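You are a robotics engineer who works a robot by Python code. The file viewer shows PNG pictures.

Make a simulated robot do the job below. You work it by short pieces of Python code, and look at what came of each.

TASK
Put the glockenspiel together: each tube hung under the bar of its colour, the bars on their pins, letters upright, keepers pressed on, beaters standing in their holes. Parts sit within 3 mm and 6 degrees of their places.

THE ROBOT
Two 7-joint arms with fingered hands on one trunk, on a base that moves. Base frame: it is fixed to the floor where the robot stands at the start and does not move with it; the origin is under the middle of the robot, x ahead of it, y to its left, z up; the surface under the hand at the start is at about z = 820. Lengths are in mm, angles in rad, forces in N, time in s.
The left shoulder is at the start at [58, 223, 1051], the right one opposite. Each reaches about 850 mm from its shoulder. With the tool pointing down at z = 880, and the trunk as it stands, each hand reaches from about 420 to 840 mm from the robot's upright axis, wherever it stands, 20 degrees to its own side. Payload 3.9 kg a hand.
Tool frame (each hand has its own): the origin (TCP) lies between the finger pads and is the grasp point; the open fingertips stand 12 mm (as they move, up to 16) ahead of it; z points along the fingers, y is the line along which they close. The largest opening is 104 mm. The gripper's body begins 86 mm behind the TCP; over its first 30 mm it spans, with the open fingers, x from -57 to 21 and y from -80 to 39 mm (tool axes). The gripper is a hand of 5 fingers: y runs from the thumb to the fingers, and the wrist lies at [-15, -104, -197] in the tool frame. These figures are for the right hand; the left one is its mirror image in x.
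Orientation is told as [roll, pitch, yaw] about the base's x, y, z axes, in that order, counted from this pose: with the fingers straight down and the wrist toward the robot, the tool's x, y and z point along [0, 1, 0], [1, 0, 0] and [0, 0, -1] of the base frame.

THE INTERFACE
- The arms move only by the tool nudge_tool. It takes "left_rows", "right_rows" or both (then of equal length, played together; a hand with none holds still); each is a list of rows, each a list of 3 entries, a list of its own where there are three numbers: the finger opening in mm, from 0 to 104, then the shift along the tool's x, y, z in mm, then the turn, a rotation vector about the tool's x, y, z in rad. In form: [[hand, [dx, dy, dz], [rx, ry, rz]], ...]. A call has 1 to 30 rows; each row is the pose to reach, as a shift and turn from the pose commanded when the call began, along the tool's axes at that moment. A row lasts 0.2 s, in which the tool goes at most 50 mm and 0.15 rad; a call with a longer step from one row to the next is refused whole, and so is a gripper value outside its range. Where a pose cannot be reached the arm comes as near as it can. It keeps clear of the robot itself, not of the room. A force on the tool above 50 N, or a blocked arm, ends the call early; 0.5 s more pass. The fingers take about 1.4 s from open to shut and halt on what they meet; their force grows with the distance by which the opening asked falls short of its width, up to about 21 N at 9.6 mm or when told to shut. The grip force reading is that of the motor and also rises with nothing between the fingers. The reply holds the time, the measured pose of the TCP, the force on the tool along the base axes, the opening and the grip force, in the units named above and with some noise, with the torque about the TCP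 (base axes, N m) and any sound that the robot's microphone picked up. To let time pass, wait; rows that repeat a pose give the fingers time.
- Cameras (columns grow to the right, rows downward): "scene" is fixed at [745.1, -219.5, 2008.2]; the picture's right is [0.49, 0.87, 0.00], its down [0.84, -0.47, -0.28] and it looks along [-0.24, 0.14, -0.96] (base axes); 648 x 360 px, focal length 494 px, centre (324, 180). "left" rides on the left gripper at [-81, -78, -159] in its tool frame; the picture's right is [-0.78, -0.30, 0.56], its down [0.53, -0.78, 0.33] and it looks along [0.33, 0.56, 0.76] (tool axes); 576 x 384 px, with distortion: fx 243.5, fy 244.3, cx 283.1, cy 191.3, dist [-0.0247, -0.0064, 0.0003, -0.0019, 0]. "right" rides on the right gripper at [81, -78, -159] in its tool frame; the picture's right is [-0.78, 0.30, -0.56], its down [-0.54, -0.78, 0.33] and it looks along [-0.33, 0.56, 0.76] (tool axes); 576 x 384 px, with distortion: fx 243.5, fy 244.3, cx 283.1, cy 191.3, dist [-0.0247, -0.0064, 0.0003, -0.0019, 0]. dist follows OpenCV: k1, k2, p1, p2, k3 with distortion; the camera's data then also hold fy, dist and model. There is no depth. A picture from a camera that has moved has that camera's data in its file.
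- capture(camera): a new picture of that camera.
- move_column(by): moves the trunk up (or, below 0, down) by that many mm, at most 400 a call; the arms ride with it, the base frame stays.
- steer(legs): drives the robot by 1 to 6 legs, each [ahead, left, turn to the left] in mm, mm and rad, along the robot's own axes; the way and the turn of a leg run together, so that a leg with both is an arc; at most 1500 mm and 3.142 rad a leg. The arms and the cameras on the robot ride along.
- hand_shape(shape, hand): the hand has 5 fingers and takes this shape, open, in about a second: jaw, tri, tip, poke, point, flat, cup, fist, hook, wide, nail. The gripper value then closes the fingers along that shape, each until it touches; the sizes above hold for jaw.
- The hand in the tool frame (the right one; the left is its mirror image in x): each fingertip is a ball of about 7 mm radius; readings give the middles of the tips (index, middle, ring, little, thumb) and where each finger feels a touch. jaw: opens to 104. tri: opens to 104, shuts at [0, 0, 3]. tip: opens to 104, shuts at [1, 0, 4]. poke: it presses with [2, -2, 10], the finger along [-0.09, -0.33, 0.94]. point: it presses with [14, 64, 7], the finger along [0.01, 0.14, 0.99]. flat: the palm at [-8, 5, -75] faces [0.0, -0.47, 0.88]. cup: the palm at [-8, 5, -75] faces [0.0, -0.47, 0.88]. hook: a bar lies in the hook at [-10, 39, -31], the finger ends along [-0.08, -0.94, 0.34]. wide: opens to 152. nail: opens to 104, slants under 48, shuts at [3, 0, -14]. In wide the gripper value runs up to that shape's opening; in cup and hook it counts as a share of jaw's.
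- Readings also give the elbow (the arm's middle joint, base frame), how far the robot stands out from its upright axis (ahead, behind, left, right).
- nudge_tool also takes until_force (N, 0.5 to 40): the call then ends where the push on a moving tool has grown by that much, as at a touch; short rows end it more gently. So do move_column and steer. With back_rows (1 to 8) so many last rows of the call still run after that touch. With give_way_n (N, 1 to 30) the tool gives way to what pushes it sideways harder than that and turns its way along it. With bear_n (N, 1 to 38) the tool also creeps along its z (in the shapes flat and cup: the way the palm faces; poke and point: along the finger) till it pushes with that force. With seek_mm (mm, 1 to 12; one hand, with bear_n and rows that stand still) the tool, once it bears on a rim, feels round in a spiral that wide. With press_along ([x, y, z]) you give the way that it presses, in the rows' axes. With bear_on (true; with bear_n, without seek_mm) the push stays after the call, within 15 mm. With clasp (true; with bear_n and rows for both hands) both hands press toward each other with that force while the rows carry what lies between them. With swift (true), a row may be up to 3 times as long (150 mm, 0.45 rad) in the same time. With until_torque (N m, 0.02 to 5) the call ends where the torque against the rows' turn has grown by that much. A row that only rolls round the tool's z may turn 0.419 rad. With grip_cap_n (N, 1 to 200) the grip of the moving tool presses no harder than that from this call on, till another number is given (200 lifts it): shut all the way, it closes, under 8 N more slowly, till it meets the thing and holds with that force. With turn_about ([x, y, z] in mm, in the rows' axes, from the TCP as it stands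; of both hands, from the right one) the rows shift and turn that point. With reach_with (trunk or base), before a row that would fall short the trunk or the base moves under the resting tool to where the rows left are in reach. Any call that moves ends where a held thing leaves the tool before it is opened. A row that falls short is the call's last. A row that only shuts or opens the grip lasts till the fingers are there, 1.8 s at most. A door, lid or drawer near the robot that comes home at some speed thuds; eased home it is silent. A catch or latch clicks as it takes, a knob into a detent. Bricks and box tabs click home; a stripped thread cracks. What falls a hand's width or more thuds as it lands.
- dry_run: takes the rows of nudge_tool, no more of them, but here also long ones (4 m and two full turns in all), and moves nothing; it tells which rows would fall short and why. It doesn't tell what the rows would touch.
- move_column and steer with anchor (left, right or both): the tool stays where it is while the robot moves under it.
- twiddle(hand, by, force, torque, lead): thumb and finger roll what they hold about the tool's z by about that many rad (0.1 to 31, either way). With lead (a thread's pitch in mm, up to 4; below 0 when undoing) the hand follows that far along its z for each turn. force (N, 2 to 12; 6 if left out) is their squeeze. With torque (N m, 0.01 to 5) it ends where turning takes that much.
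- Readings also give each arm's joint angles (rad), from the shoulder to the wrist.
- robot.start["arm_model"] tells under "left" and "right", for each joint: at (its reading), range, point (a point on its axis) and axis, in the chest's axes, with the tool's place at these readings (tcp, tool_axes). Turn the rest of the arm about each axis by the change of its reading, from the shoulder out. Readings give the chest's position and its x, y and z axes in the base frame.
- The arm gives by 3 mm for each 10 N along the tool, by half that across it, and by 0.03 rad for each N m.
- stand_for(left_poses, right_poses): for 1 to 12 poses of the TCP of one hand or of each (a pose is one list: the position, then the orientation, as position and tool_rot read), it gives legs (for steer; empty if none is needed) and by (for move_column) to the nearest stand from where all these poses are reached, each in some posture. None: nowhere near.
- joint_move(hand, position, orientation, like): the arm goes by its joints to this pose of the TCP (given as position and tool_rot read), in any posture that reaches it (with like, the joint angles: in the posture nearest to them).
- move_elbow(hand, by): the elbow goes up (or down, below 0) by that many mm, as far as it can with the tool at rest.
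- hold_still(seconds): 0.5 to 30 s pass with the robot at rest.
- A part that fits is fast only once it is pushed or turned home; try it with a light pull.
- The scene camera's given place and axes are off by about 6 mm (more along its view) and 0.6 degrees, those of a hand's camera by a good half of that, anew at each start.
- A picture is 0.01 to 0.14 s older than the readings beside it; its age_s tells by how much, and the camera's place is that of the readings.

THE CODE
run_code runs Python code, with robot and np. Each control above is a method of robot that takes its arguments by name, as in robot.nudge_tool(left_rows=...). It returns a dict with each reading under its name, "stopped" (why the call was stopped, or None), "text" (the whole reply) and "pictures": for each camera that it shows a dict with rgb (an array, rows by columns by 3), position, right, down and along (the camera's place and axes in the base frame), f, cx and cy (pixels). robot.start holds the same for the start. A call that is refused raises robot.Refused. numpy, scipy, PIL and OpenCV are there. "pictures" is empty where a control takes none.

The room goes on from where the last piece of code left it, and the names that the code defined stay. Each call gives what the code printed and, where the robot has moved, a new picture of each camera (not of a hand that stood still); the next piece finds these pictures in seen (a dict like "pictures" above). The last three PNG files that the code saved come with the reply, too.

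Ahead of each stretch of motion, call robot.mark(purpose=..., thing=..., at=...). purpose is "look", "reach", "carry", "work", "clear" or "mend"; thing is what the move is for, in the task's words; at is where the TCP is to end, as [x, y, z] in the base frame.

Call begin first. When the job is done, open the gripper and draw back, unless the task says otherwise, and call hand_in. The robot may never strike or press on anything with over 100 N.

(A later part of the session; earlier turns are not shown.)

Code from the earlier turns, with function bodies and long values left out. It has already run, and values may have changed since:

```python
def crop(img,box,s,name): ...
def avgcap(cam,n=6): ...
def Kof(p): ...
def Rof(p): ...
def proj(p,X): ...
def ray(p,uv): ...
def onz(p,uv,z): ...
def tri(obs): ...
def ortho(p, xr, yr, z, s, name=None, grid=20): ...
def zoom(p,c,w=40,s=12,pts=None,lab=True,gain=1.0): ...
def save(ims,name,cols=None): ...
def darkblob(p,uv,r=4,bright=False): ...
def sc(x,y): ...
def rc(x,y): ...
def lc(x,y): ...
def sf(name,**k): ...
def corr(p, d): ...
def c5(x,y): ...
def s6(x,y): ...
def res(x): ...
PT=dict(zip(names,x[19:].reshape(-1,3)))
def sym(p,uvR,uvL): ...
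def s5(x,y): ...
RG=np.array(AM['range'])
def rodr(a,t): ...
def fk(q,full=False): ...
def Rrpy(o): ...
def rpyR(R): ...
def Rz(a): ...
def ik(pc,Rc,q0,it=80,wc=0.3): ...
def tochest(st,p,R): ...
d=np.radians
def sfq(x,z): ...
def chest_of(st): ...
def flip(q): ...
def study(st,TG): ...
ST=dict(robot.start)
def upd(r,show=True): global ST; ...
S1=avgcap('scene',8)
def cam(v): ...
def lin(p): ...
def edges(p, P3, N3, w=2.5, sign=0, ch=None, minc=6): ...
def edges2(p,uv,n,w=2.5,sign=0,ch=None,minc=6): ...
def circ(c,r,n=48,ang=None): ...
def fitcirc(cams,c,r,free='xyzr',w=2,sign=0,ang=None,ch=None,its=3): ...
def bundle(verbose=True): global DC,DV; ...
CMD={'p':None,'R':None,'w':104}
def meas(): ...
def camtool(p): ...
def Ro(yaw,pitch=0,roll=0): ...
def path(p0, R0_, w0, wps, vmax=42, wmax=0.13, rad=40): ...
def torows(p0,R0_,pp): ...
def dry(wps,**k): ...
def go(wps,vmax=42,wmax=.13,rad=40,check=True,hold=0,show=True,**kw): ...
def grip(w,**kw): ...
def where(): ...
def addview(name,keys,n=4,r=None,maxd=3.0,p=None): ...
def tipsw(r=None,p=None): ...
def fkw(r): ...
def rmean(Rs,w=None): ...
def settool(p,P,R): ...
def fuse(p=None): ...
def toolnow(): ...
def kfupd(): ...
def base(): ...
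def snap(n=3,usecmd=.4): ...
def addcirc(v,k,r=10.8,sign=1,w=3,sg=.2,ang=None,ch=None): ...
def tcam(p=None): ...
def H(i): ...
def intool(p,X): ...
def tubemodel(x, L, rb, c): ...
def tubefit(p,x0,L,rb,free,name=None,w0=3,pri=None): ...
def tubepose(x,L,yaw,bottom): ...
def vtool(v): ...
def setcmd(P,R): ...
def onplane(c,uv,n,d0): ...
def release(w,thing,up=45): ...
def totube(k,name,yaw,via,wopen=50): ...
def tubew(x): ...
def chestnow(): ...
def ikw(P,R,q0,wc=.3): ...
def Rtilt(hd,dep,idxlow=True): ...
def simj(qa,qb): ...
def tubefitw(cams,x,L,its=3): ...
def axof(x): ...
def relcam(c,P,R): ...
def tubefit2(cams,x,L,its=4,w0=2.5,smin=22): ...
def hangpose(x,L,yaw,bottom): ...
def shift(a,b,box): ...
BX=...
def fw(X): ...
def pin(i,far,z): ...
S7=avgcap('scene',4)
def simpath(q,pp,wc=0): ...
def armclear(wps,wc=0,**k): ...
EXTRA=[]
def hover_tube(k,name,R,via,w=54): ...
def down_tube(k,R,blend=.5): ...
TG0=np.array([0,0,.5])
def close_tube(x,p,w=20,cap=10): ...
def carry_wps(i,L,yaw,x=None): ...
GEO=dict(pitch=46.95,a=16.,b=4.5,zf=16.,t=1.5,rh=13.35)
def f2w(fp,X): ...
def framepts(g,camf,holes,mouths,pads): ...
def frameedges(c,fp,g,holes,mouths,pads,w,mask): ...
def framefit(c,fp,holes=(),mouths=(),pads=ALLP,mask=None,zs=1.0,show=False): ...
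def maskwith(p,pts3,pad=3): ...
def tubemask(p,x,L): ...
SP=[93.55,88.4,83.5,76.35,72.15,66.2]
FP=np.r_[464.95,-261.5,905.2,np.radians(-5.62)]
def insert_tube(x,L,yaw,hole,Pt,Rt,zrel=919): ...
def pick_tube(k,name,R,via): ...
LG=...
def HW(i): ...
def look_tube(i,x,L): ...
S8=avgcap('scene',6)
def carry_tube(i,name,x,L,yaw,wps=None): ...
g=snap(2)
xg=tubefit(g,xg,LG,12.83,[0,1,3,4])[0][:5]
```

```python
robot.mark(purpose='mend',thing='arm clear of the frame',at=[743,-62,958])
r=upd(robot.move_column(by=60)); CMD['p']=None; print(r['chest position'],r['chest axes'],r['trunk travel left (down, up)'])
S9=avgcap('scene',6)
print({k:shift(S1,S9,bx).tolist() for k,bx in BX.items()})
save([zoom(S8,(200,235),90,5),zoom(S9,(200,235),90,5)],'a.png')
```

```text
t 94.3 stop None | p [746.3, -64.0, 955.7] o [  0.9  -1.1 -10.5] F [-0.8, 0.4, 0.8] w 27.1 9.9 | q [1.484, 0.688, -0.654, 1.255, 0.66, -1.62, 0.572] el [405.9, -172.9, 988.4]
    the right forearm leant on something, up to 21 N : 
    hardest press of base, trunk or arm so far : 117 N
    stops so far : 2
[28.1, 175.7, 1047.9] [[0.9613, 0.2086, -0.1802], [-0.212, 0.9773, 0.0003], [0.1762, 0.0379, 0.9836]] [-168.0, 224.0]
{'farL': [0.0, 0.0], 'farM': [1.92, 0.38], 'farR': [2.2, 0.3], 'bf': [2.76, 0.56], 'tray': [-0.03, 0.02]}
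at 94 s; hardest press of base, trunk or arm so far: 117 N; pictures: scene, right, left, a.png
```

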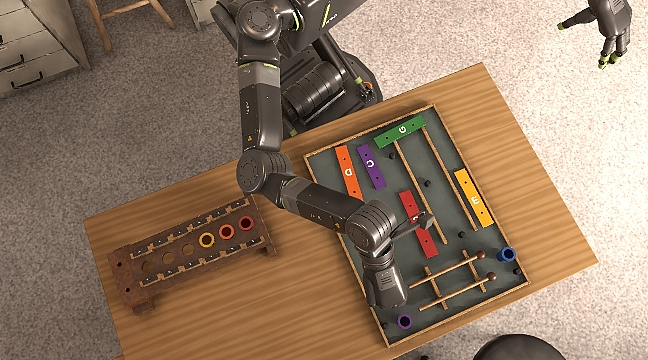

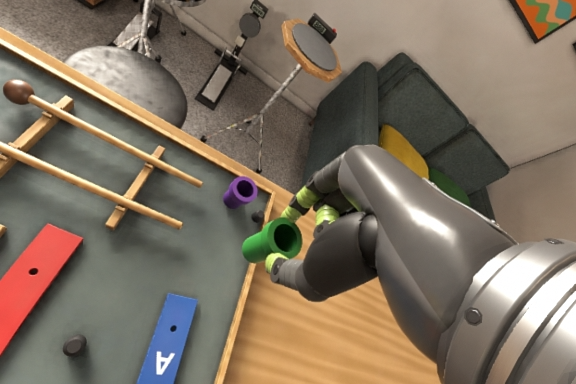

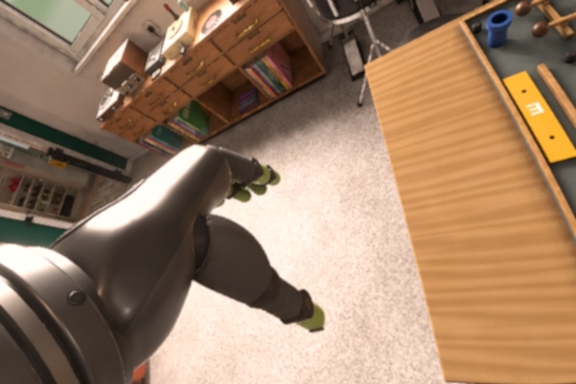

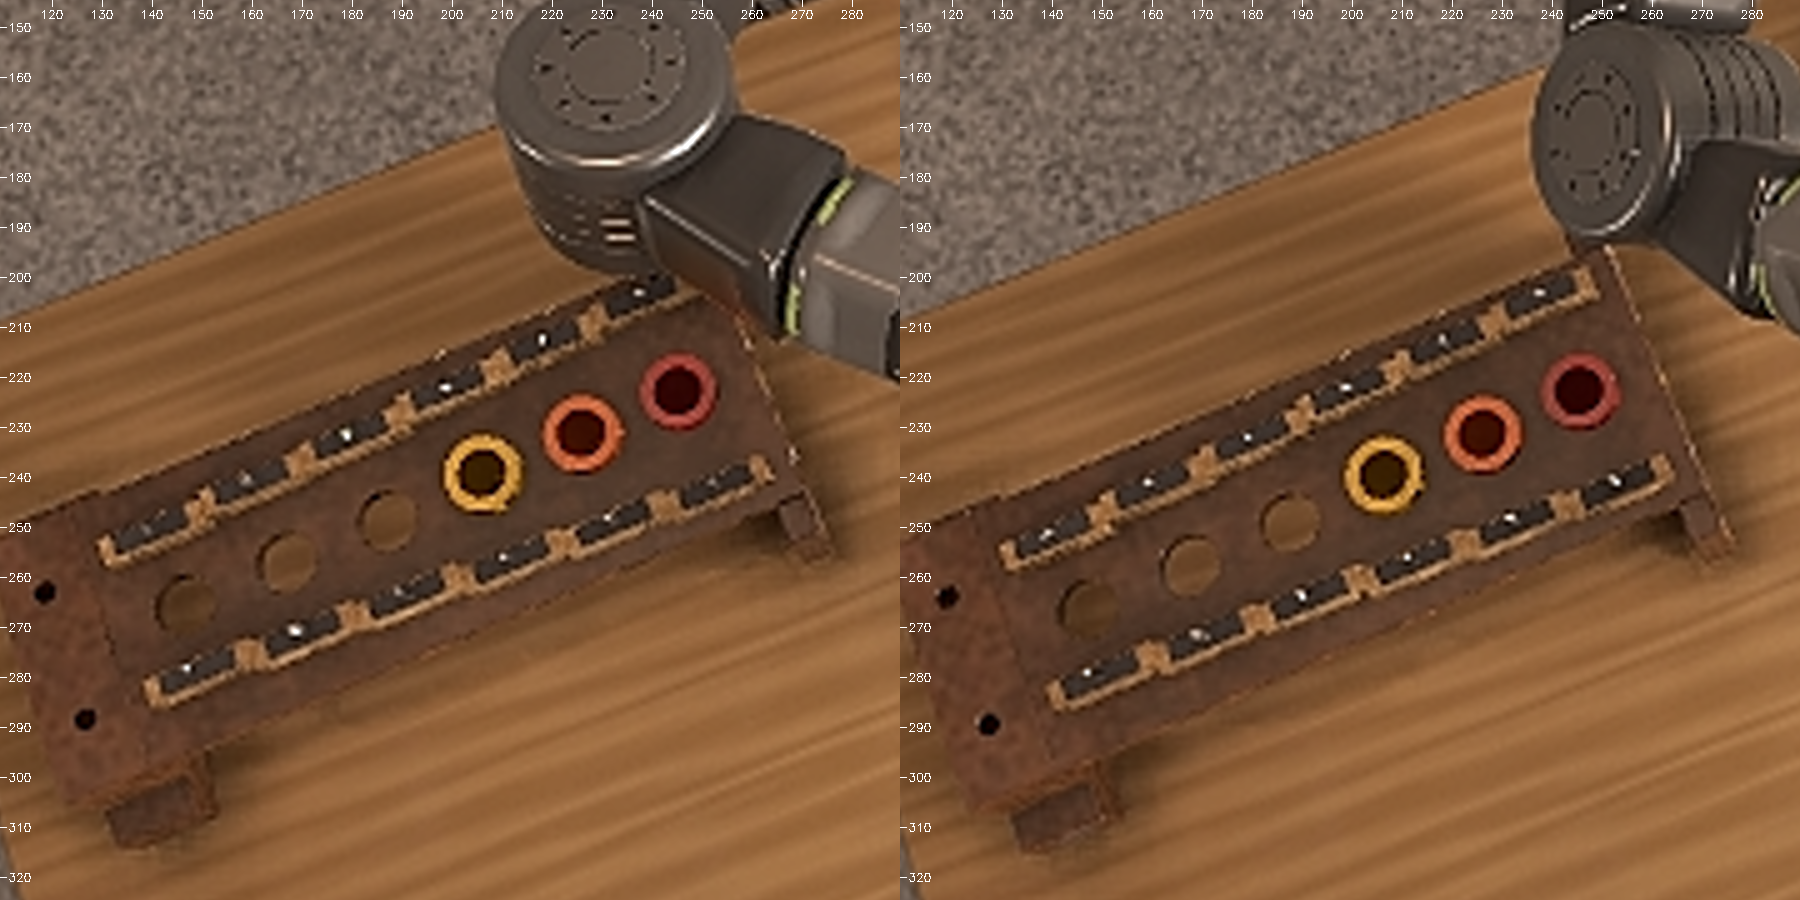

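```python
def simfrom(q,p0,R0_,wps,wc=.01,**k):
    return simpath(q,path(p0,R0_,0,wps,**k),wc)
def obstacles():
    pts=[[s*SP[i]/2,-46.85*i,z] for i in range(6) for s,z in ((-1,25),(1,OBZ))]+[[u,v,0] for u in (-85,85) for v in (35,-310)]+[[-65,v,0] for v in range(-300,40,40)]
    return np.r_[f2w(FP,np.array(pts,float)),np.array(EXTRA).reshape(-1,3)]
OBZ=32
def screen(wps,q=None,start=None,**k):
    p0,R0_=start or base(); o=simfrom(ST['right_joint angles'] if q is None else q,p0,R0_,wps,**k); obs=obstacles(); ce=1e9; cl=1e9
    for qq,pts,e in o:
        ce=min(ce,np.linalg.norm(obs-pts[3],axis=1).min(),pts[3][2]-835 if pts[3][0]>230 else 1e9)
        for a,b in ((pts[1],pts[3]),(pts[3],pts[5])):
            t=np.clip((obs-a)@(b-a)/((b-a)@(b-a)),0,1); cl=min(cl,np.linalg.norm(obs-(a+t[:,None]*(b-a)),axis=1).min())
    Q=np.array([a for a,_,_ in o]); mg=np.minimum(Q-RG[:,0],RG[:,1]-Q).min(0)
    return dict(elbow=round(ce),link=round(cl),mg=round(mg.min(),2),j=int(mg.argmin())+1,err=round(max(e for _,_,e in o),1),q=Q[-1].round(2),el=o[-1][1][3].round())
def swivel(q,dz):
    # posture with the elbow dz higher, tool fixed
    c,Rc=chestnow(); q=np.array(q,float); p,R=fk(q); z=lambda q:(c+Rc@fk(q,True)[2][3])[2]; z0=z(q)
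    for it in range(200):
        _,_,pts,axs=fk(q,True); J=np.r_[np.cross(axs,p-pts).T/300,axs.T]; n=np.linalg.svd(J)[2][-1]
        if (z(q+.01*n)-z(q))*dz<0: n=-n
        q2=ik(p,R,q+.03*n,it=4,wc=0)[0]
        if abs(z(q2)-z(q))<.05: break
        q=q2
        if abs(z(q)-z0)>=abs(dz): break
    return q
FP=np.r_[465.3,-261.0,905.2,np.radians(-5.0)]
def cw(i,L,yaw,x):
    p0,R0_=base(); y0=np.degrees(rpyR(R0_)[2]); P,R=tubepose(x,L,yaw,HW(i)+[0,0,42])
    return [(np.array([590,-230,P[2]+3]),Ro(y0+(yaw-y0)*.5),20),(P,R,20)]
for dz in (0,30,60):
    q=swivel(ST['right_joint angles'],dz) if dz else None
    for yaw in (-52,40):
        WP=cw(4,LG,yaw,xg); print(dz,yaw,screen(WP+[(WP[-1][0]-[0,0,80],WP[-1][1],20)],q))
```

```text
0 -52 {'elbow': 80, 'link': 80, 'mg': np.float64(0.09), 'j': 6, 'err': np.float64(0.0), 'q': array([ 1.1 ,  2.05, -0.96,  1.89,  1.24, -1.21,  1.18]), 'el': array([  75., -348., 1132.])}
0 40 {'elbow': 78, 'link': 78, 'mg': np.float64(0.35), 'j': 6, 'err': np.float64(0.0), 'q': array([ 1.18,  1.92, -1.04,  1.3 ,  2.33, -1.29, -1.12]), 'el': array([ 103., -357., 1102.])}
30 -52 {'elbow': 104, 'link': 104, 'mg': np.float64(0.21), 'j': 6, 'err': np.float64(0.0), 'q': array([ 1.44,  1.96, -1.13,  1.89,  1.15, -1.37,  1.11]), 'el': array([  78., -358., 1083.])}
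30 40 {'elbow': 103, 'link': 103, 'mg': np.float64(0.44), 'j': 6, 'err': np.float64(0.0), 'q': array([ 1.41,  1.88, -1.14,  1.3 ,  2.21, -1.37, -1.06]), 'el': array([ 104., -361., 1077.])}
60 -52 {'elbow': 129, 'link': 129, 'mg': np.float64(0.25), 'j': 6, 'err': np.float64(0.0), 'q': array([ 1.74,  1.92, -1.32,  1.89,  1.08, -1.48,  1.06]), 'el': array([  85., -362., 1048.])}
60 40 {'elbow': 128, 'link': 128, 'mg': np.float64(0.36), 'j': 6, 'err': np.float64(0.0), 'q': array([ 1.69,  1.85, -1.28,  1.3 ,  2.08, -1.44, -1.01]), 'el': array([ 108., -362., 1052.])}
at 94 s; hardest press of base, trunk or arm so far: 117 N; pictures: none, as the robot has not moved
```

```python
r=upd(robot.move_elbow(hand='right',by=60)); CMD['p']=None
robot.mark(purpose='carry',thing='green tube',at=[452,-401,920])
W1=[(np.array([715,-100,985.]),Ro(-14),20)]
print(screen(W1)); r=go(W1)
```

```text
t 95.6 stop None | p [744.6, -62.5, 958.1] o [  0.9  -1.  -10.5] F [-0.9, 0.5, 0.2] w 26.8 10.1 | q [1.737, 0.827, -1.161, 1.253, 0.979, -1.447, 0.74] el [387.4, -205.7, 1046.6]
    hardest press of base, trunk or arm so far : 117 N
    stops so far : 2
{'elbow': 131, 'link': 131, 'mg': np.float64(0.46), 'j': 6, 'err': np.float64(0.0), 'q': array([ 1.78,  0.91, -1.15,  1.33,  1.  , -1.55,  0.76]), 'el': array([ 374., -232., 1057.])}
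t 96.5 stop None | p [716.8, -100.0, 983.0] o [  0.1  -0.1 -13.8] F [-0.3, 0.5, -0.8] w 26.8 10.1 | q [1.768, 0.918, -1.131, 1.339, 0.997, -1.552, 0.749] el [372.2, -230.4, 1052.0]
    right joints allow a turn about the tool's z of : [1.396, -1.396]
    hardest press of base, trunk or arm so far : 117 N
    stops so far : 2
at 97 s; hardest press of base, trunk or arm so far: 117 N; pictures: scene, right
```

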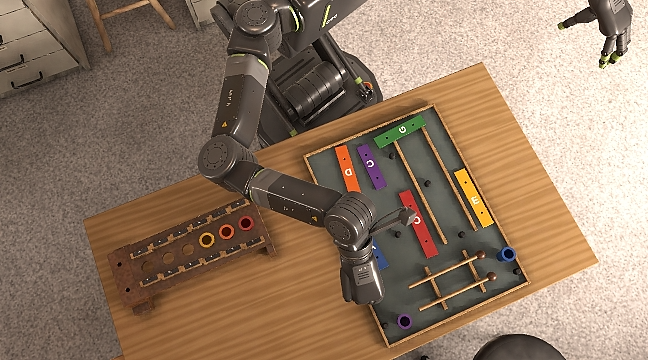

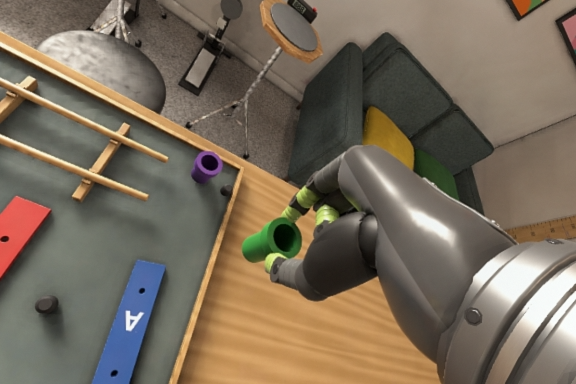

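```python
_go=go
def go(wps,minmg=.1,mincl=100,free=False,**k):
    sc_=screen(wps,**{a:k[a] for a in ('vmax','wmax','rad') if a in k and k[a]>=(10 if a=='vmax' else 0)})
    if sc_['mg']<minmg or sc_['elbow']<mincl or sc_['link']<mincl-20 or sc_['err']>.5: raise RuntimeError('screen: %s'%sc_)
    r=_go(wps,**k)
    if r['stopped'] and not any(a in k for a in ('until_force','bear_n')): raise RuntimeError('stopped')
    if 'leant' in r['text']: raise RuntimeError('leant')
    if np.linalg.norm(np.array(r['right_elbow'])-sc_['el'])>30 and not r['stopped']: print('!! elbow off prediction',sc_['el'])
    return r
def upd(r,show=True):
    global ST
    ST={**ST,**{k:v for k,v in r.items() if k!='pictures'}}
    known=('left_','right_','clock','trunk','robot x','stands','chest','stopped','text','pictures','right joints allow','left joints allow','hardest press','stops so far')
    if show or r.get('stopped'):
        print('t',r.get('clock'),'stop',r.get('stopped'),'| p',r.get('right_position'),'o',np.round(np.degrees(r.get('right_tool_rot',[0,0,0])),1),'F',r.get('right_force'),'w',r.get('right_grip_width'),r.get('right_grip_force'),'| q',np.round(r.get('right_joint angles',[0]),2),'el',r.get('right_elbow'))
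    for k in r:
        if not k.startswith(known): print('   ',k,':',r[k])
    return r
def carry_tube(i,name,x,L,yaw,WP):
    P,R,_=WP[-1]; print(screen(WP+[(P-[0,0,80],R,20)]))
    robot.mark(purpose='carry',thing=name,at=[round(P[0]),round(P[1]),920])
    r=go(WP); Pm,Rm=where(); setcmd(.5*(Pm+CMD['p']),rmean([Rm,CMD['R']]))
    r=go([(P-[0,0,35],R,20)],vmax=14,hold=1); where()
    return look_tube(i,x,L)
g=snap(2); xg=tubefit(g,xg,LG,12.83,[0,1,3,4])[0][:5]; print(xg)
xg2,hole,Pt,Rt=carry_tube(4,'green tube',xg,LG,-52,cw(4,LG,-52,xg))
```

```text
[-2.20222606  0.46747381  0.47451826 -0.25120018 -0.51946978]
{'elbow': 136, 'link': 136, 'mg': np.float64(0.24), 'j': 6, 'err': np.float64(0.0), 'q': array([ 1.7 ,  1.93, -1.29,  1.9 ,  1.09, -1.46,  1.07]), 'el': array([  83., -362., 1053.])}
t 99.1 stop None | p [455.5, -398.5, 1002.7] o [  0.3  -0.3 -52. ] F [-0.5, 0.6, 0.0] w 25.1 9.9 | q [ 1.77  1.82 -1.06  1.8   1.11 -1.73  0.93] el [118.4, -362.4, 1049.6]
tool [ 454.  -398.5 1002.4] [  0.29  -0.28 -52.09] | cmd (array([ 454.5, -399.3, 1001.2]), array([  0.27,  -0.56, -52.  ]))
t 100.6 stop None | p [453.2, -399.6, 966.0] o [  0.2  -0.3 -52. ] F [-0.2, -0.4, -0.4] w 25.1 9.6 | q [ 1.74  1.88 -1.16  1.84  1.11 -1.61  0.98] el [97.0, -358.6, 1050.9]
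tool [ 453.3 -399.3  965.8] [  0.21  -0.31 -52.06] | cmd (array([ 454.5, -399.3,  966.2]), array([  0.27,  -0.56, -52.  ]))
[-1.82  1.46  0.47 -0.26 -1.57 53.47 12.83] 0.1371469725386044
frame [ 464.5  -260.25  904.86] -5.07 (np.float64(0.13), 162) bottom [ 452.13 -400.64  911.92] hole [ 452.12 -399.86  904.86] [ 453.05 -401.02  905.2 ]
at 101 s; hardest press of base, trunk or arm so far: 117 N; pictures: scene, right, a.png
```

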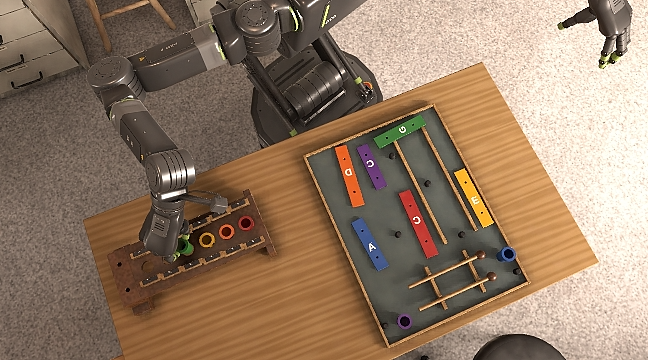

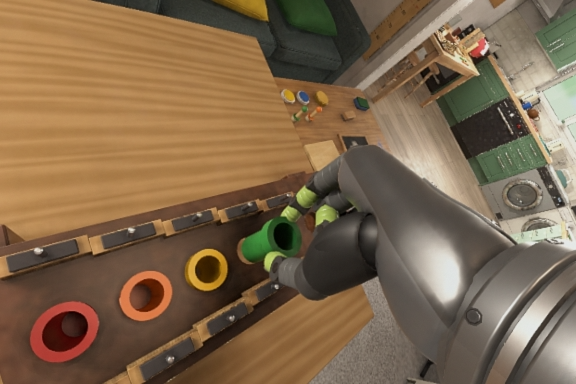

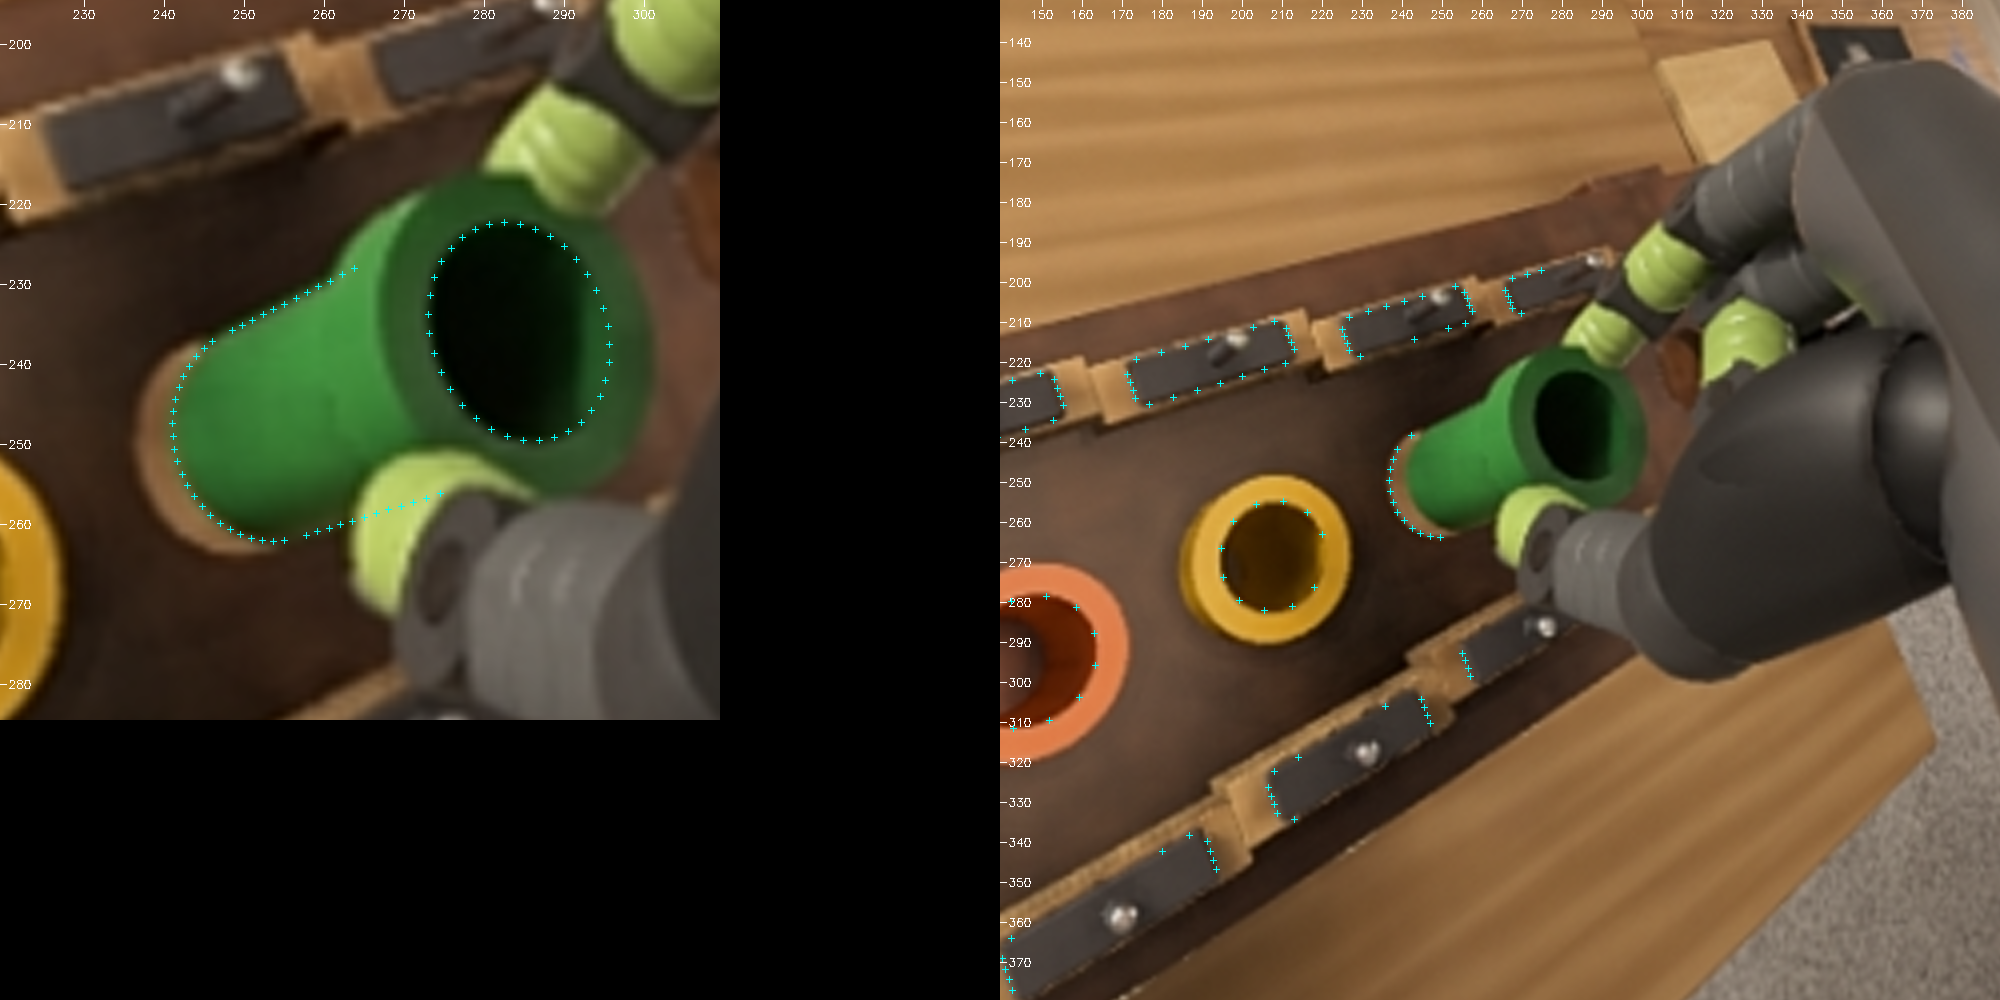

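```python
FP=np.r_[464.9,-260.6,905.1,np.radians(-5.05)]
ok=insert_tube(xg2,LG,-52,hole,Pt,Rt,zrel=920); print(ok)
R19=snap(); save([zoom(R19,(265,245),60,7)],'a.png')
```

```text
t 103.5 stop None | p [454.3, -396.8, 945.0] o [  0.4  -2.1 -52. ] F [-0.1, -0.4, 0.1] w 24.8 10.1 | q [ 1.72  1.92 -1.23  1.9   1.08 -1.53  1.05] el [86.3, -361.7, 1052.9]
t 105.2 stop None | p [454.6, -398.0, 919.4] o [  0.1  -1.5 -52.1] F [-0.2, 0.2, 0.3] w 25.7 10.4 | q [ 1.72  1.94 -1.3   1.92  1.07 -1.47  1.08] el [80.1, -360.5, 1050.7]
tool [ 453.1 -398.6  919.8] [  0.17  -1.56 -52.18] | cmd (array([ 452.6, -397.6,  920. ]), array([  0.28,  -1.68, -52.  ]))
True
at 105 s; hardest press of base, trunk or arm so far: 117 N; pictures: scene, right, a.png
```

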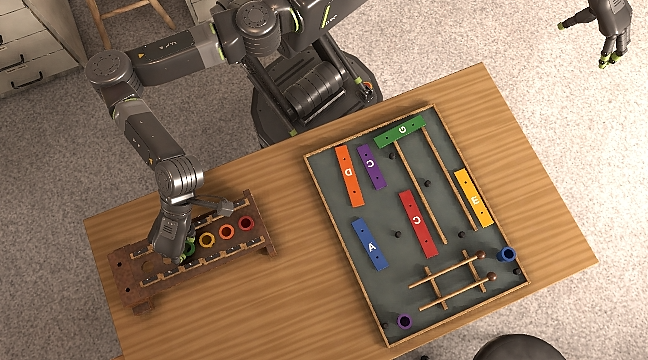

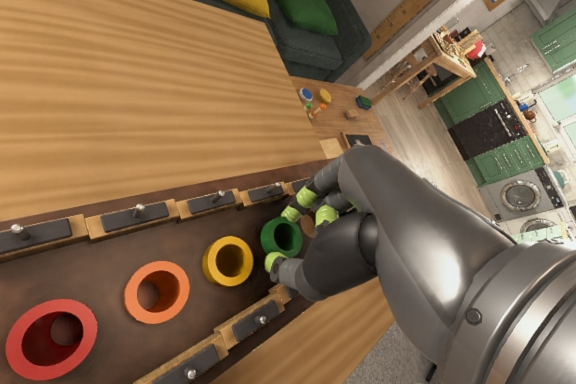

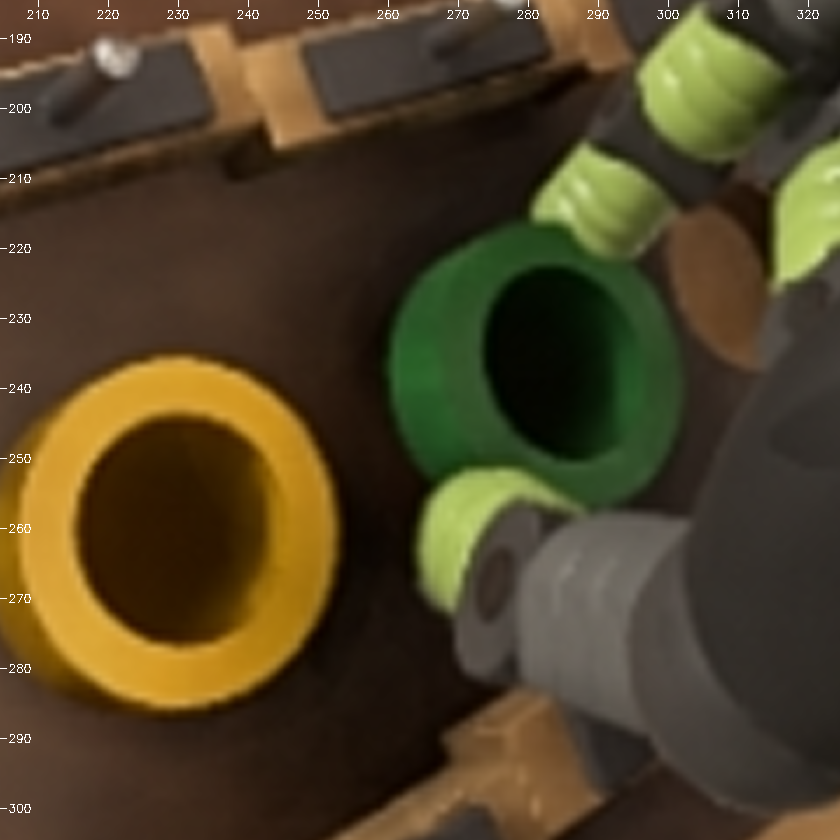

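```python
p0,R0_=release(36,'green tube')
r=go([(p0+[0,0,55],R0_,40)],vmax=30)
CHOV=None
_chestnow=chestnow
def chestnow(): return CHOV if CHOV is not None else _chestnow()
def virt(dx,dy,dth):
    # chest, tool after the base moves by (dx,dy) in the base frame and turns by dth
    c,Rc=_chestnow(); b=np.r_[ST['robot x, y, heading'][:2],0]; T=lambda p:Rz(dth)@(p-b)+b+[dx,dy,0]; p0,R0_=base()
    return (T(c),Rz(dth)@Rc),(T(p0),Rz(dth)@R0_)
print(PT['tB'],PT['tP'])
for dth in (8,12,16,20):
    CHOV=None; ch,st=virt(0,0,d(dth)); CHOV=ch
    a=screen([([680,-100,985],Ro(-10),0),(PT['tB']+[0,0,32],Ro(20),0),(PT['tB'],Ro(20),0)],start=st)
    b=screen([(PT['tB']+[-30,-20,70],Ro(20),0),([620,-200,995],Ro(-20),0),(HW(5)+[0,0,88],Ro(-58),0),(HW(5)+[0,0,15],Ro(-58),0)],q=a['q'],start=(PT['tB'],Ro(20)))
    c=screen([(HW(5)+[0,0,70],Ro(-58),0),(PT['tP']+[0,0,60],Ro(-10),0),(PT['tP'],Ro(-10),0)],q=b['q'],start=(HW(5)+[0,0,15],Ro(-58)))
    e=screen([(PT['tP']+[-30,-20,70],Ro(-10),0),([620,-280,990],Ro(-40),0),(HW(6)+[0,0,82],Ro(-66),0),(HW(6)+[0,0,15],Ro(-66),0)],q=c['q'],start=(PT['tP'],Ro(-10)))
    f=screen([(HW(6)+[0,0,70],Ro(-66),0),([640,-100,975],Ro(10),0),([760,235,900],Ro(80),0),([760,235,838],Ro(80),0)],q=e['q'],start=(HW(6)+[0,0,15],Ro(-66)))
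    print(dth,st[0].round()); [print('   ',x) for x in (a,b,c,e,f)]
CHOV=None
```

```text
t 106.7 stop None | p [454.7, -397.7, 919.4] o [  0.1  -1.7 -52.1] F [0.1, -0.6, 1.2] w 35.6 0.1 | q [ 1.72  1.94 -1.3   1.92  1.07 -1.47  1.07] el [80.1, -360.5, 1050.7]
t 108.0 stop None | p [453.4, -396.1, 974.0] o [  0.1  -1.5 -52.1] F [0.0, -0.2, -0.5] w 38.7 0.1 | q [ 1.73  1.88 -1.13  1.87  1.11 -1.63  0.99] el [100.3, -362.1, 1048.3]
[811.33989686 232.17220408 877.86303195] [822.73381325 -53.14091844 870.20080014]
8 [ 528. -329.  975.]
    {'elbow': 121, 'link': 121, 'mg': np.float64(0.37), 'j': 6, 'err': np.float64(0.0), 'q': array([ 1.71,  0.27, -1.2 ,  0.57,  1.06, -1.11,  0.29]), 'el': array([ 462.,   26., 1034.])}
    {'elbow': 124, 'link': 124, 'mg': np.float64(0.34), 'j': 6, 'err': np.float64(0.0), 'q': array([ 1.77,  2.13, -1.33,  1.76,  1.07, -1.46,  0.96]), 'el': array([  88., -343., 1041.])}
    {'elbow': 116, 'link': 116, 'mg': np.float64(0.41), 'j': 6, 'err': np.float64(0.0), 'q': array([ 1.63,  0.83, -1.19,  0.93,  0.96, -1.21,  0.62]), 'el': array([ 436., -152., 1019.])}
    {'elbow': 120, 'link': 120, 'mg': np.float64(0.3), 'j': 6, 'err': np.float64(0.0), 'q': array([ 1.78,  2.09, -1.34,  1.6 ,  1.02, -1.47,  0.97]), 'el': array([ 101., -345., 1040.])}
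    {'elbow': 118, 'link': 118, 'mg': np.float64(0.0), 'j': 4, 'err': np.float64(7.3), 'q': array([ 1.74,  0.13, -1.13,  0.03,  1.73, -1.32, -1.23]), 'el': array([ 452.,   72., 1044.])}
12 [ 561. -292.  975.]
    {'elbow': 119, 'link': 119, 'mg': np.float64(0.38), 'j': 6, 'err': np.float64(0.0), 'q': array([ 1.68,  0.44, -1.2 ,  0.75,  1.05, -1.15,  0.38]), 'el': array([ 478.,    5., 1026.])}
    {'elbow': 122, 'link': 122, 'mg': np.float64(0.33), 'j': 2, 'err': np.float64(0.0), 'q': array([ 1.81,  2.23, -1.34,  1.76,  1.07, -1.46,  0.92]), 'el': array([  91., -332., 1034.])}
    {'elbow': 115, 'link': 115, 'mg': np.float64(0.35), 'j': 2, 'err': np.float64(0.0), 'q': array([ 1.61,  0.96, -1.2 ,  1.02,  0.98, -1.22,  0.66]), 'el': array([ 440., -162., 1018.])}
    {'elbow': 119, 'link': 119, 'mg': np.float64(0.31), 'j': 6, 'err': np.float64(0.0), 'q': array([ 1.82,  2.19, -1.34,  1.6 ,  1.01, -1.47,  0.92]), 'el': array([ 106., -334., 1032.])}
    {'elbow': 119, 'link': 119, 'mg': np.float64(0.4), 'j': 2, 'err': np.float64(0.0), 'q': array([ 1.66,  0.41, -1.17,  0.47,  1.74, -1.28, -1.  ]), 'el': array([ 477.,   15., 1018.])}
16 [ 592. -252.  975.]
    {'elbow': 119, 'link': 119, 'mg': np.float64(0.38), 'j': 6, 'err': np.float64(0.0), 'q': array([ 1.66,  0.58, -1.2 ,  0.89,  1.04, -1.18,  0.44]), 'el': array([ 490.,   -9., 1021.])}
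    {'elbow': 121, 'link': 121, 'mg': np.float64(0.24), 'j': 2, 'err': np.float64(0.0), 'q': array([ 1.84,  2.33, -1.33,  1.75,  1.06, -1.46,  0.86]), 'el': array([  95., -319., 1026.])}
    {'elbow': 116, 'link': 116, 'mg': np.float64(0.25), 'j': 2, 'err': np.float64(0.0), 'q': array([ 1.59,  1.09, -1.2 ,  1.1 ,  1.  , -1.22,  0.68]), 'el': array([ 442., -168., 1020.])}
    {'elbow': 118, 'link': 118, 'mg': np.float64(0.28), 'j': 2, 'err': np.float64(0.0), 'q': array([ 1.84,  2.28, -1.33,  1.58,  1.  , -1.47,  0.88]), 'el': array([ 111., -322., 1026.])}
    {'elbow': 120, 'link': 120, 'mg': np.float64(0.3), 'j': 2, 'err': np.float64(0.0), 'q': array([ 1.62,  0.58, -1.19,  0.67,  1.76, -1.25, -0.91]), 'el': array([ 489.,  -10., 1010.])}
20 [ 620. -210.  975.]
    {'elbow': 121, 'link': 121, 'mg': np.float64(0.39), 'j': 6, 'err': np.float64(0.0), 'q': array([ 1.64,  0.72, -1.2 ,  1.01,  1.05, -1.2 ,  0.49]), 'el': array([ 500.,  -20., 1019.])}
    {'elbow': 122, 'link': 122, 'mg': np.float64(0.15), 'j': 2, 'err': np.float64(0.0), 'q': array([ 1.87,  2.42, -1.32,  1.73,  1.05, -1.47,  0.81]), 'el': array([ 101., -306., 1017.])}
    {'elbow': 119, 'link': 119, 'mg': np.float64(0.16), 'j': 2, 'err': np.float64(0.0), 'q': array([ 1.59,  1.22, -1.23,  1.17,  1.04, -1.21,  0.71]), 'el': array([ 444., -173., 1025.])}
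    {'elbow': 120, 'link': 120, 'mg': np.float64(0.2), 'j': 2, 'err': np.float64(0.0), 'q': array([ 1.88,  2.36, -1.31,  1.56,  0.99, -1.48,  0.82]), 'el': array([ 118., -309., 1017.])}
    {'elbow': 122, 'link': 122, 'mg': np.float64(0.22), 'j': 2, 'err': np.float64(0.0), 'q': array([ 1.61,  0.74, -1.24,  0.81,  1.81, -1.22, -0.85]), 'el': array([ 498.,  -27., 1011.])}
at 108 s; hardest press of base, trunk or arm so far: 117 N; pictures: scene, right
```

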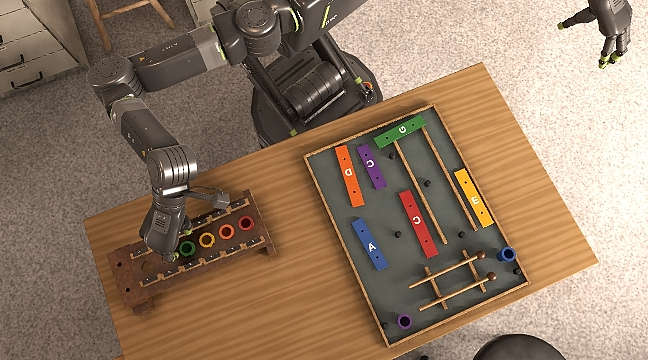

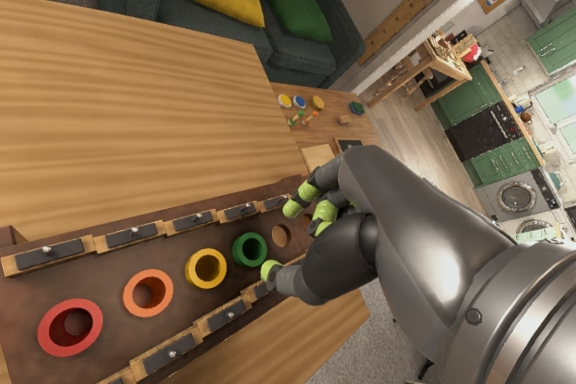

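```python
robot.mark(purpose='reach',thing='blue tube',at=PT['tB'].round().tolist())
r=upd(robot.steer(legs=[[0,0,0.245]])); CMD['p']=None; print(r['robot x, y, heading'])
def hover_tube(k,name,R,via,w=54):
    P=PT[k]-R@TG0
    robot.mark(purpose='reach',thing=name,at=P.round().tolist())
    wps=via+[(P+[0,0,32],R,w)]; s_=screen(wps+[(P,R,w)]); print(s_); assert s_['elbow']>100 and s_['mg']>.1
    r=go(wps,hold=1); Pm,Rm=where(); setcmd(.6*Pm+.4*CMD['p'],rmean([Rm,CMD['R']])); p=snap(usecmd=.1); x,e,n=fitcirc([cam(p)],PT[k],10.95,free='xy',sign=1,w=4)
    print('tube',x.round(2),PT[k].round(2),e); assert e<.35; return p,x[:3]
def pick_tube(k,name,R,via):
    p,X=hover_tube(k,name,R,via)
    assert np.linalg.norm(X[:2]-PT[k][:2])<4
    P=.5*(PT[k]+X)-R@TG0
    r=go([(P,R,46)],vmax=14,hold=1); where()
    p=snap(); x,e,n=fitcirc([tcam(p)],intool(p,PT[k]),10.95,free='xy',sign=1,w=4); print('tube in tool',x.round(2),e)
    assert e<.35 and np.linalg.norm(x[:2])<5
    L=PT[k][2]-830.5
    close_tube(x[:3],p,cap=8)
    g=snap(2); xx,e,im=tubefit(g,np.r_[0,0,x[2],0,0],L,12.83,[0,1,3,4]); print(xx.round(2),e)
    return xx[:5],L,im
TG0=np.array([0.4,-.3,0.5])
xb,LB,im=pick_tube('tB','blue tube',Ro(20),[([720,-20,965],Ro(-5),50)])
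save([im],'a.png')
```

```text
t 109.3 stop None | p [576.1, -271.7, 973.1] o [  0.2  -1.6 -38.1] F [-0.1, 0.1, -0.2] w 38.8 0.0 | q [ 1.73  1.88 -1.12  1.87  1.11 -1.63  0.99] el [224.0, -320.6, 1051.6]
[2.1, 169.4, 0.461]
{'elbow': 117, 'link': 117, 'mg': np.float64(0.38), 'j': 6, 'err': np.float64(0.0), 'q': array([ 1.67,  0.51, -1.2 ,  0.83,  1.04, -1.17,  0.41]), 'el': array([ 485.,   -4., 1023.])}
t 112.9 stop None | p [813.4, 234.1, 909.1] o [ 0.1  0.3 20. ] F [0.3, -0.2, 0.0] w 53.5 0.0 | q [ 1.71  0.5  -1.16  0.81  1.03 -1.23  0.39] el [488.6, 4.0, 1038.7]
tool [812.2 233.5 910. ] [-0.02  0.35 19.92] | cmd (array([811.8, 231.9, 910.4]), array([ 0.,  0., 20.]))
tube [811.46 232.13 877.86  10.95] [811.34 232.17 877.86] 0.0825883922732483
t 114.1 stop None | p [810.9, 230.9, 878.0] o [-0.1 -0.3 19.9] F [0.9, 0.0, -0.1] w 45.3 0.1 | q [ 1.68  0.55 -1.21  0.89  1.04 -1.18  0.44] el [486.3, -11.8, 1021.4]
tool [810.8 230.4 878.6] [-0.08 -0.31 19.88] | cmd (array([811.8, 231.9, 878.4]), array([ 0.,  0., 20.]))
tube in tool [ 1.39  1.18  0.67 10.95] 0.09115518301575928
t 116.0 stop None | p [813.3, 232.8, 878.5] o [-0.1 -0.2 19.9] F [0.4, 0.3, 0.5] w 27.6 8.1 | q [ 1.68  0.54 -1.21  0.87  1.04 -1.17  0.43] el [488.0, -8.5, 1022.1]
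   tips [[0.4, 19.7, 3.3], [-7.9, -3.1, -51.4], [-23.9, -7.5, -58.6], [-34.7, -8.3, -66.3], [-0.1, -21.8, 3.4]]
[[0.7, 15.6, 3.7], None, None, None, [0.7, -16.4, 3.2]]
[-3.000e-02 -6.000e-02  6.700e-01  5.500e-01 -4.000e-01  4.736e+01
  1.283e+01] 0.1316650957584846
at 116 s; hardest press of base, trunk or arm so far: 117 N; pictures: scene, right, left, a.png
```

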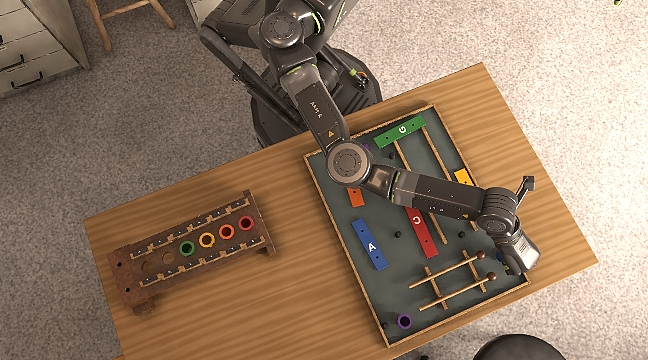

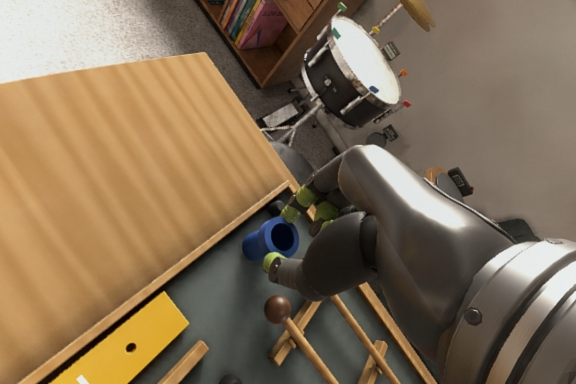

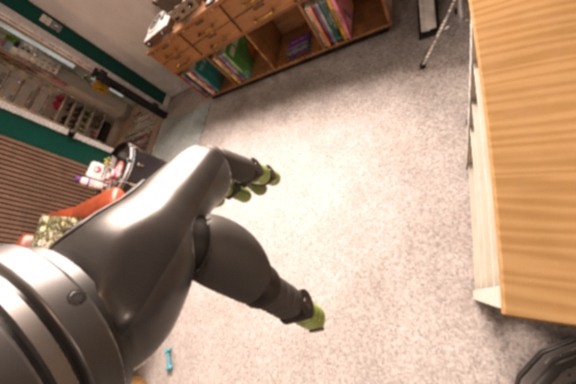

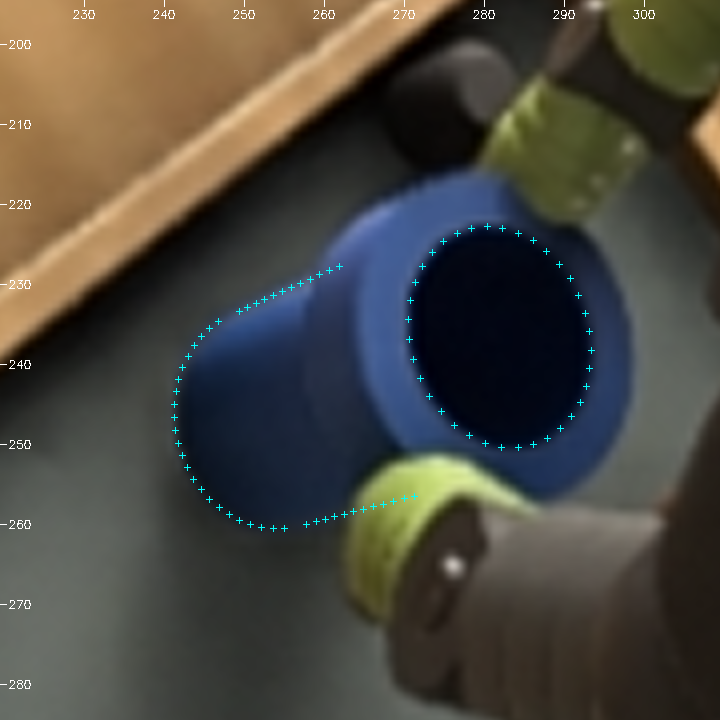

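```python
p0,R0_=base(); P,R=tubepose(xb,LB,-58,HW(5)+[0,0,42])
WP=[(p0+[-5,-3,45],R0_,20),(p0+[-40,-60,95],Ro(12),20),([600,-260,P[2]+4],Ro(-30),20),(P,R,20)]
xb2,hole,Pt,Rt=carry_tube(5,'blue tube',xb,LB,-58,WP)
assert np.linalg.norm((hole-HW(5))[:2])<2.5
ok=insert_tube(xb2,LB,-58,hole,Pt,Rt,zrel=921); print(ok)
R19=snap(); save([zoom(R19,(265,245),60,7)],'b.png')
```

```text
{'elbow': 125, 'link': 125, 'mg': np.float64(0.28), 'j': 2, 'err': np.float64(0.0), 'q': array([ 1.88,  2.28, -1.36,  1.76,  1.03, -1.48,  0.87]), 'el': array([  96., -323., 1018.])}
t 120.9 stop None | p [449.5, -449.2, 998.3] o [ -0.7  -0.2 -57.8] F [0.3, 0.7, 0.6] w 27.6 8.0 | q [ 1.82  2.18 -1.08  1.66  1.06 -1.69  0.76] el [125.5, -326.8, 1038.0]
tool [ 449.3 -449.3  997.2] [ -0.72  -0.23 -57.83] | cmd (array([ 448.5, -447.3,  995.1]), array([ -0.67,  -0.49, -58.  ]))
t 122.8 stop None | p [451.2, -446.1, 959.6] o [ -0.7  -0.6 -57.9] F [-0.4, -0.1, -0.4] w 27.6 7.9 | q [ 1.86  2.23 -1.22  1.73  1.04 -1.6   0.83] el [113.0, -325.9, 1029.2]
tool [ 450.5 -445.5  959.4] [ -0.71  -0.6  -57.9 ] | cmd (array([ 448.5, -447.3,  960.1]), array([ -0.67,  -0.49, -58.  ]))
[-0.36 -0.11  0.67  1.41 -2.3  47.36 12.83] 0.20077698721292506
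frame [ 464.76 -261.51  905.59] -5.05 (np.float64(0.16), 139) bottom [ 449.54 -443.91  911.49] hole [ 448.31 -447.67  905.59] [ 448.4  -447.27  905.1 ]
t 125.2 stop stopped in row 4 (right hand): the force on the tool changed by as much as was asked; the commanded pose now lies on the row's line, as far along as the tool got | p [449.1, -448.6, 952.0] o [ -1.7  -2.5 -57.9] F [-0.2, 1.3, 2.0] w 28.5 7.7 | q [ 1.86  2.25 -1.25  1.76  1.01 -1.56  0.84] el [104.1, -324.4, 1027.2]
tool [ 448.5 -448.5  952.5] [ -1.65  -2.42 -57.91] | cmd None
False
at 125 s; hardest press of base, trunk or arm so far: 117 N; pictures: scene, right, a.png, b.png
```

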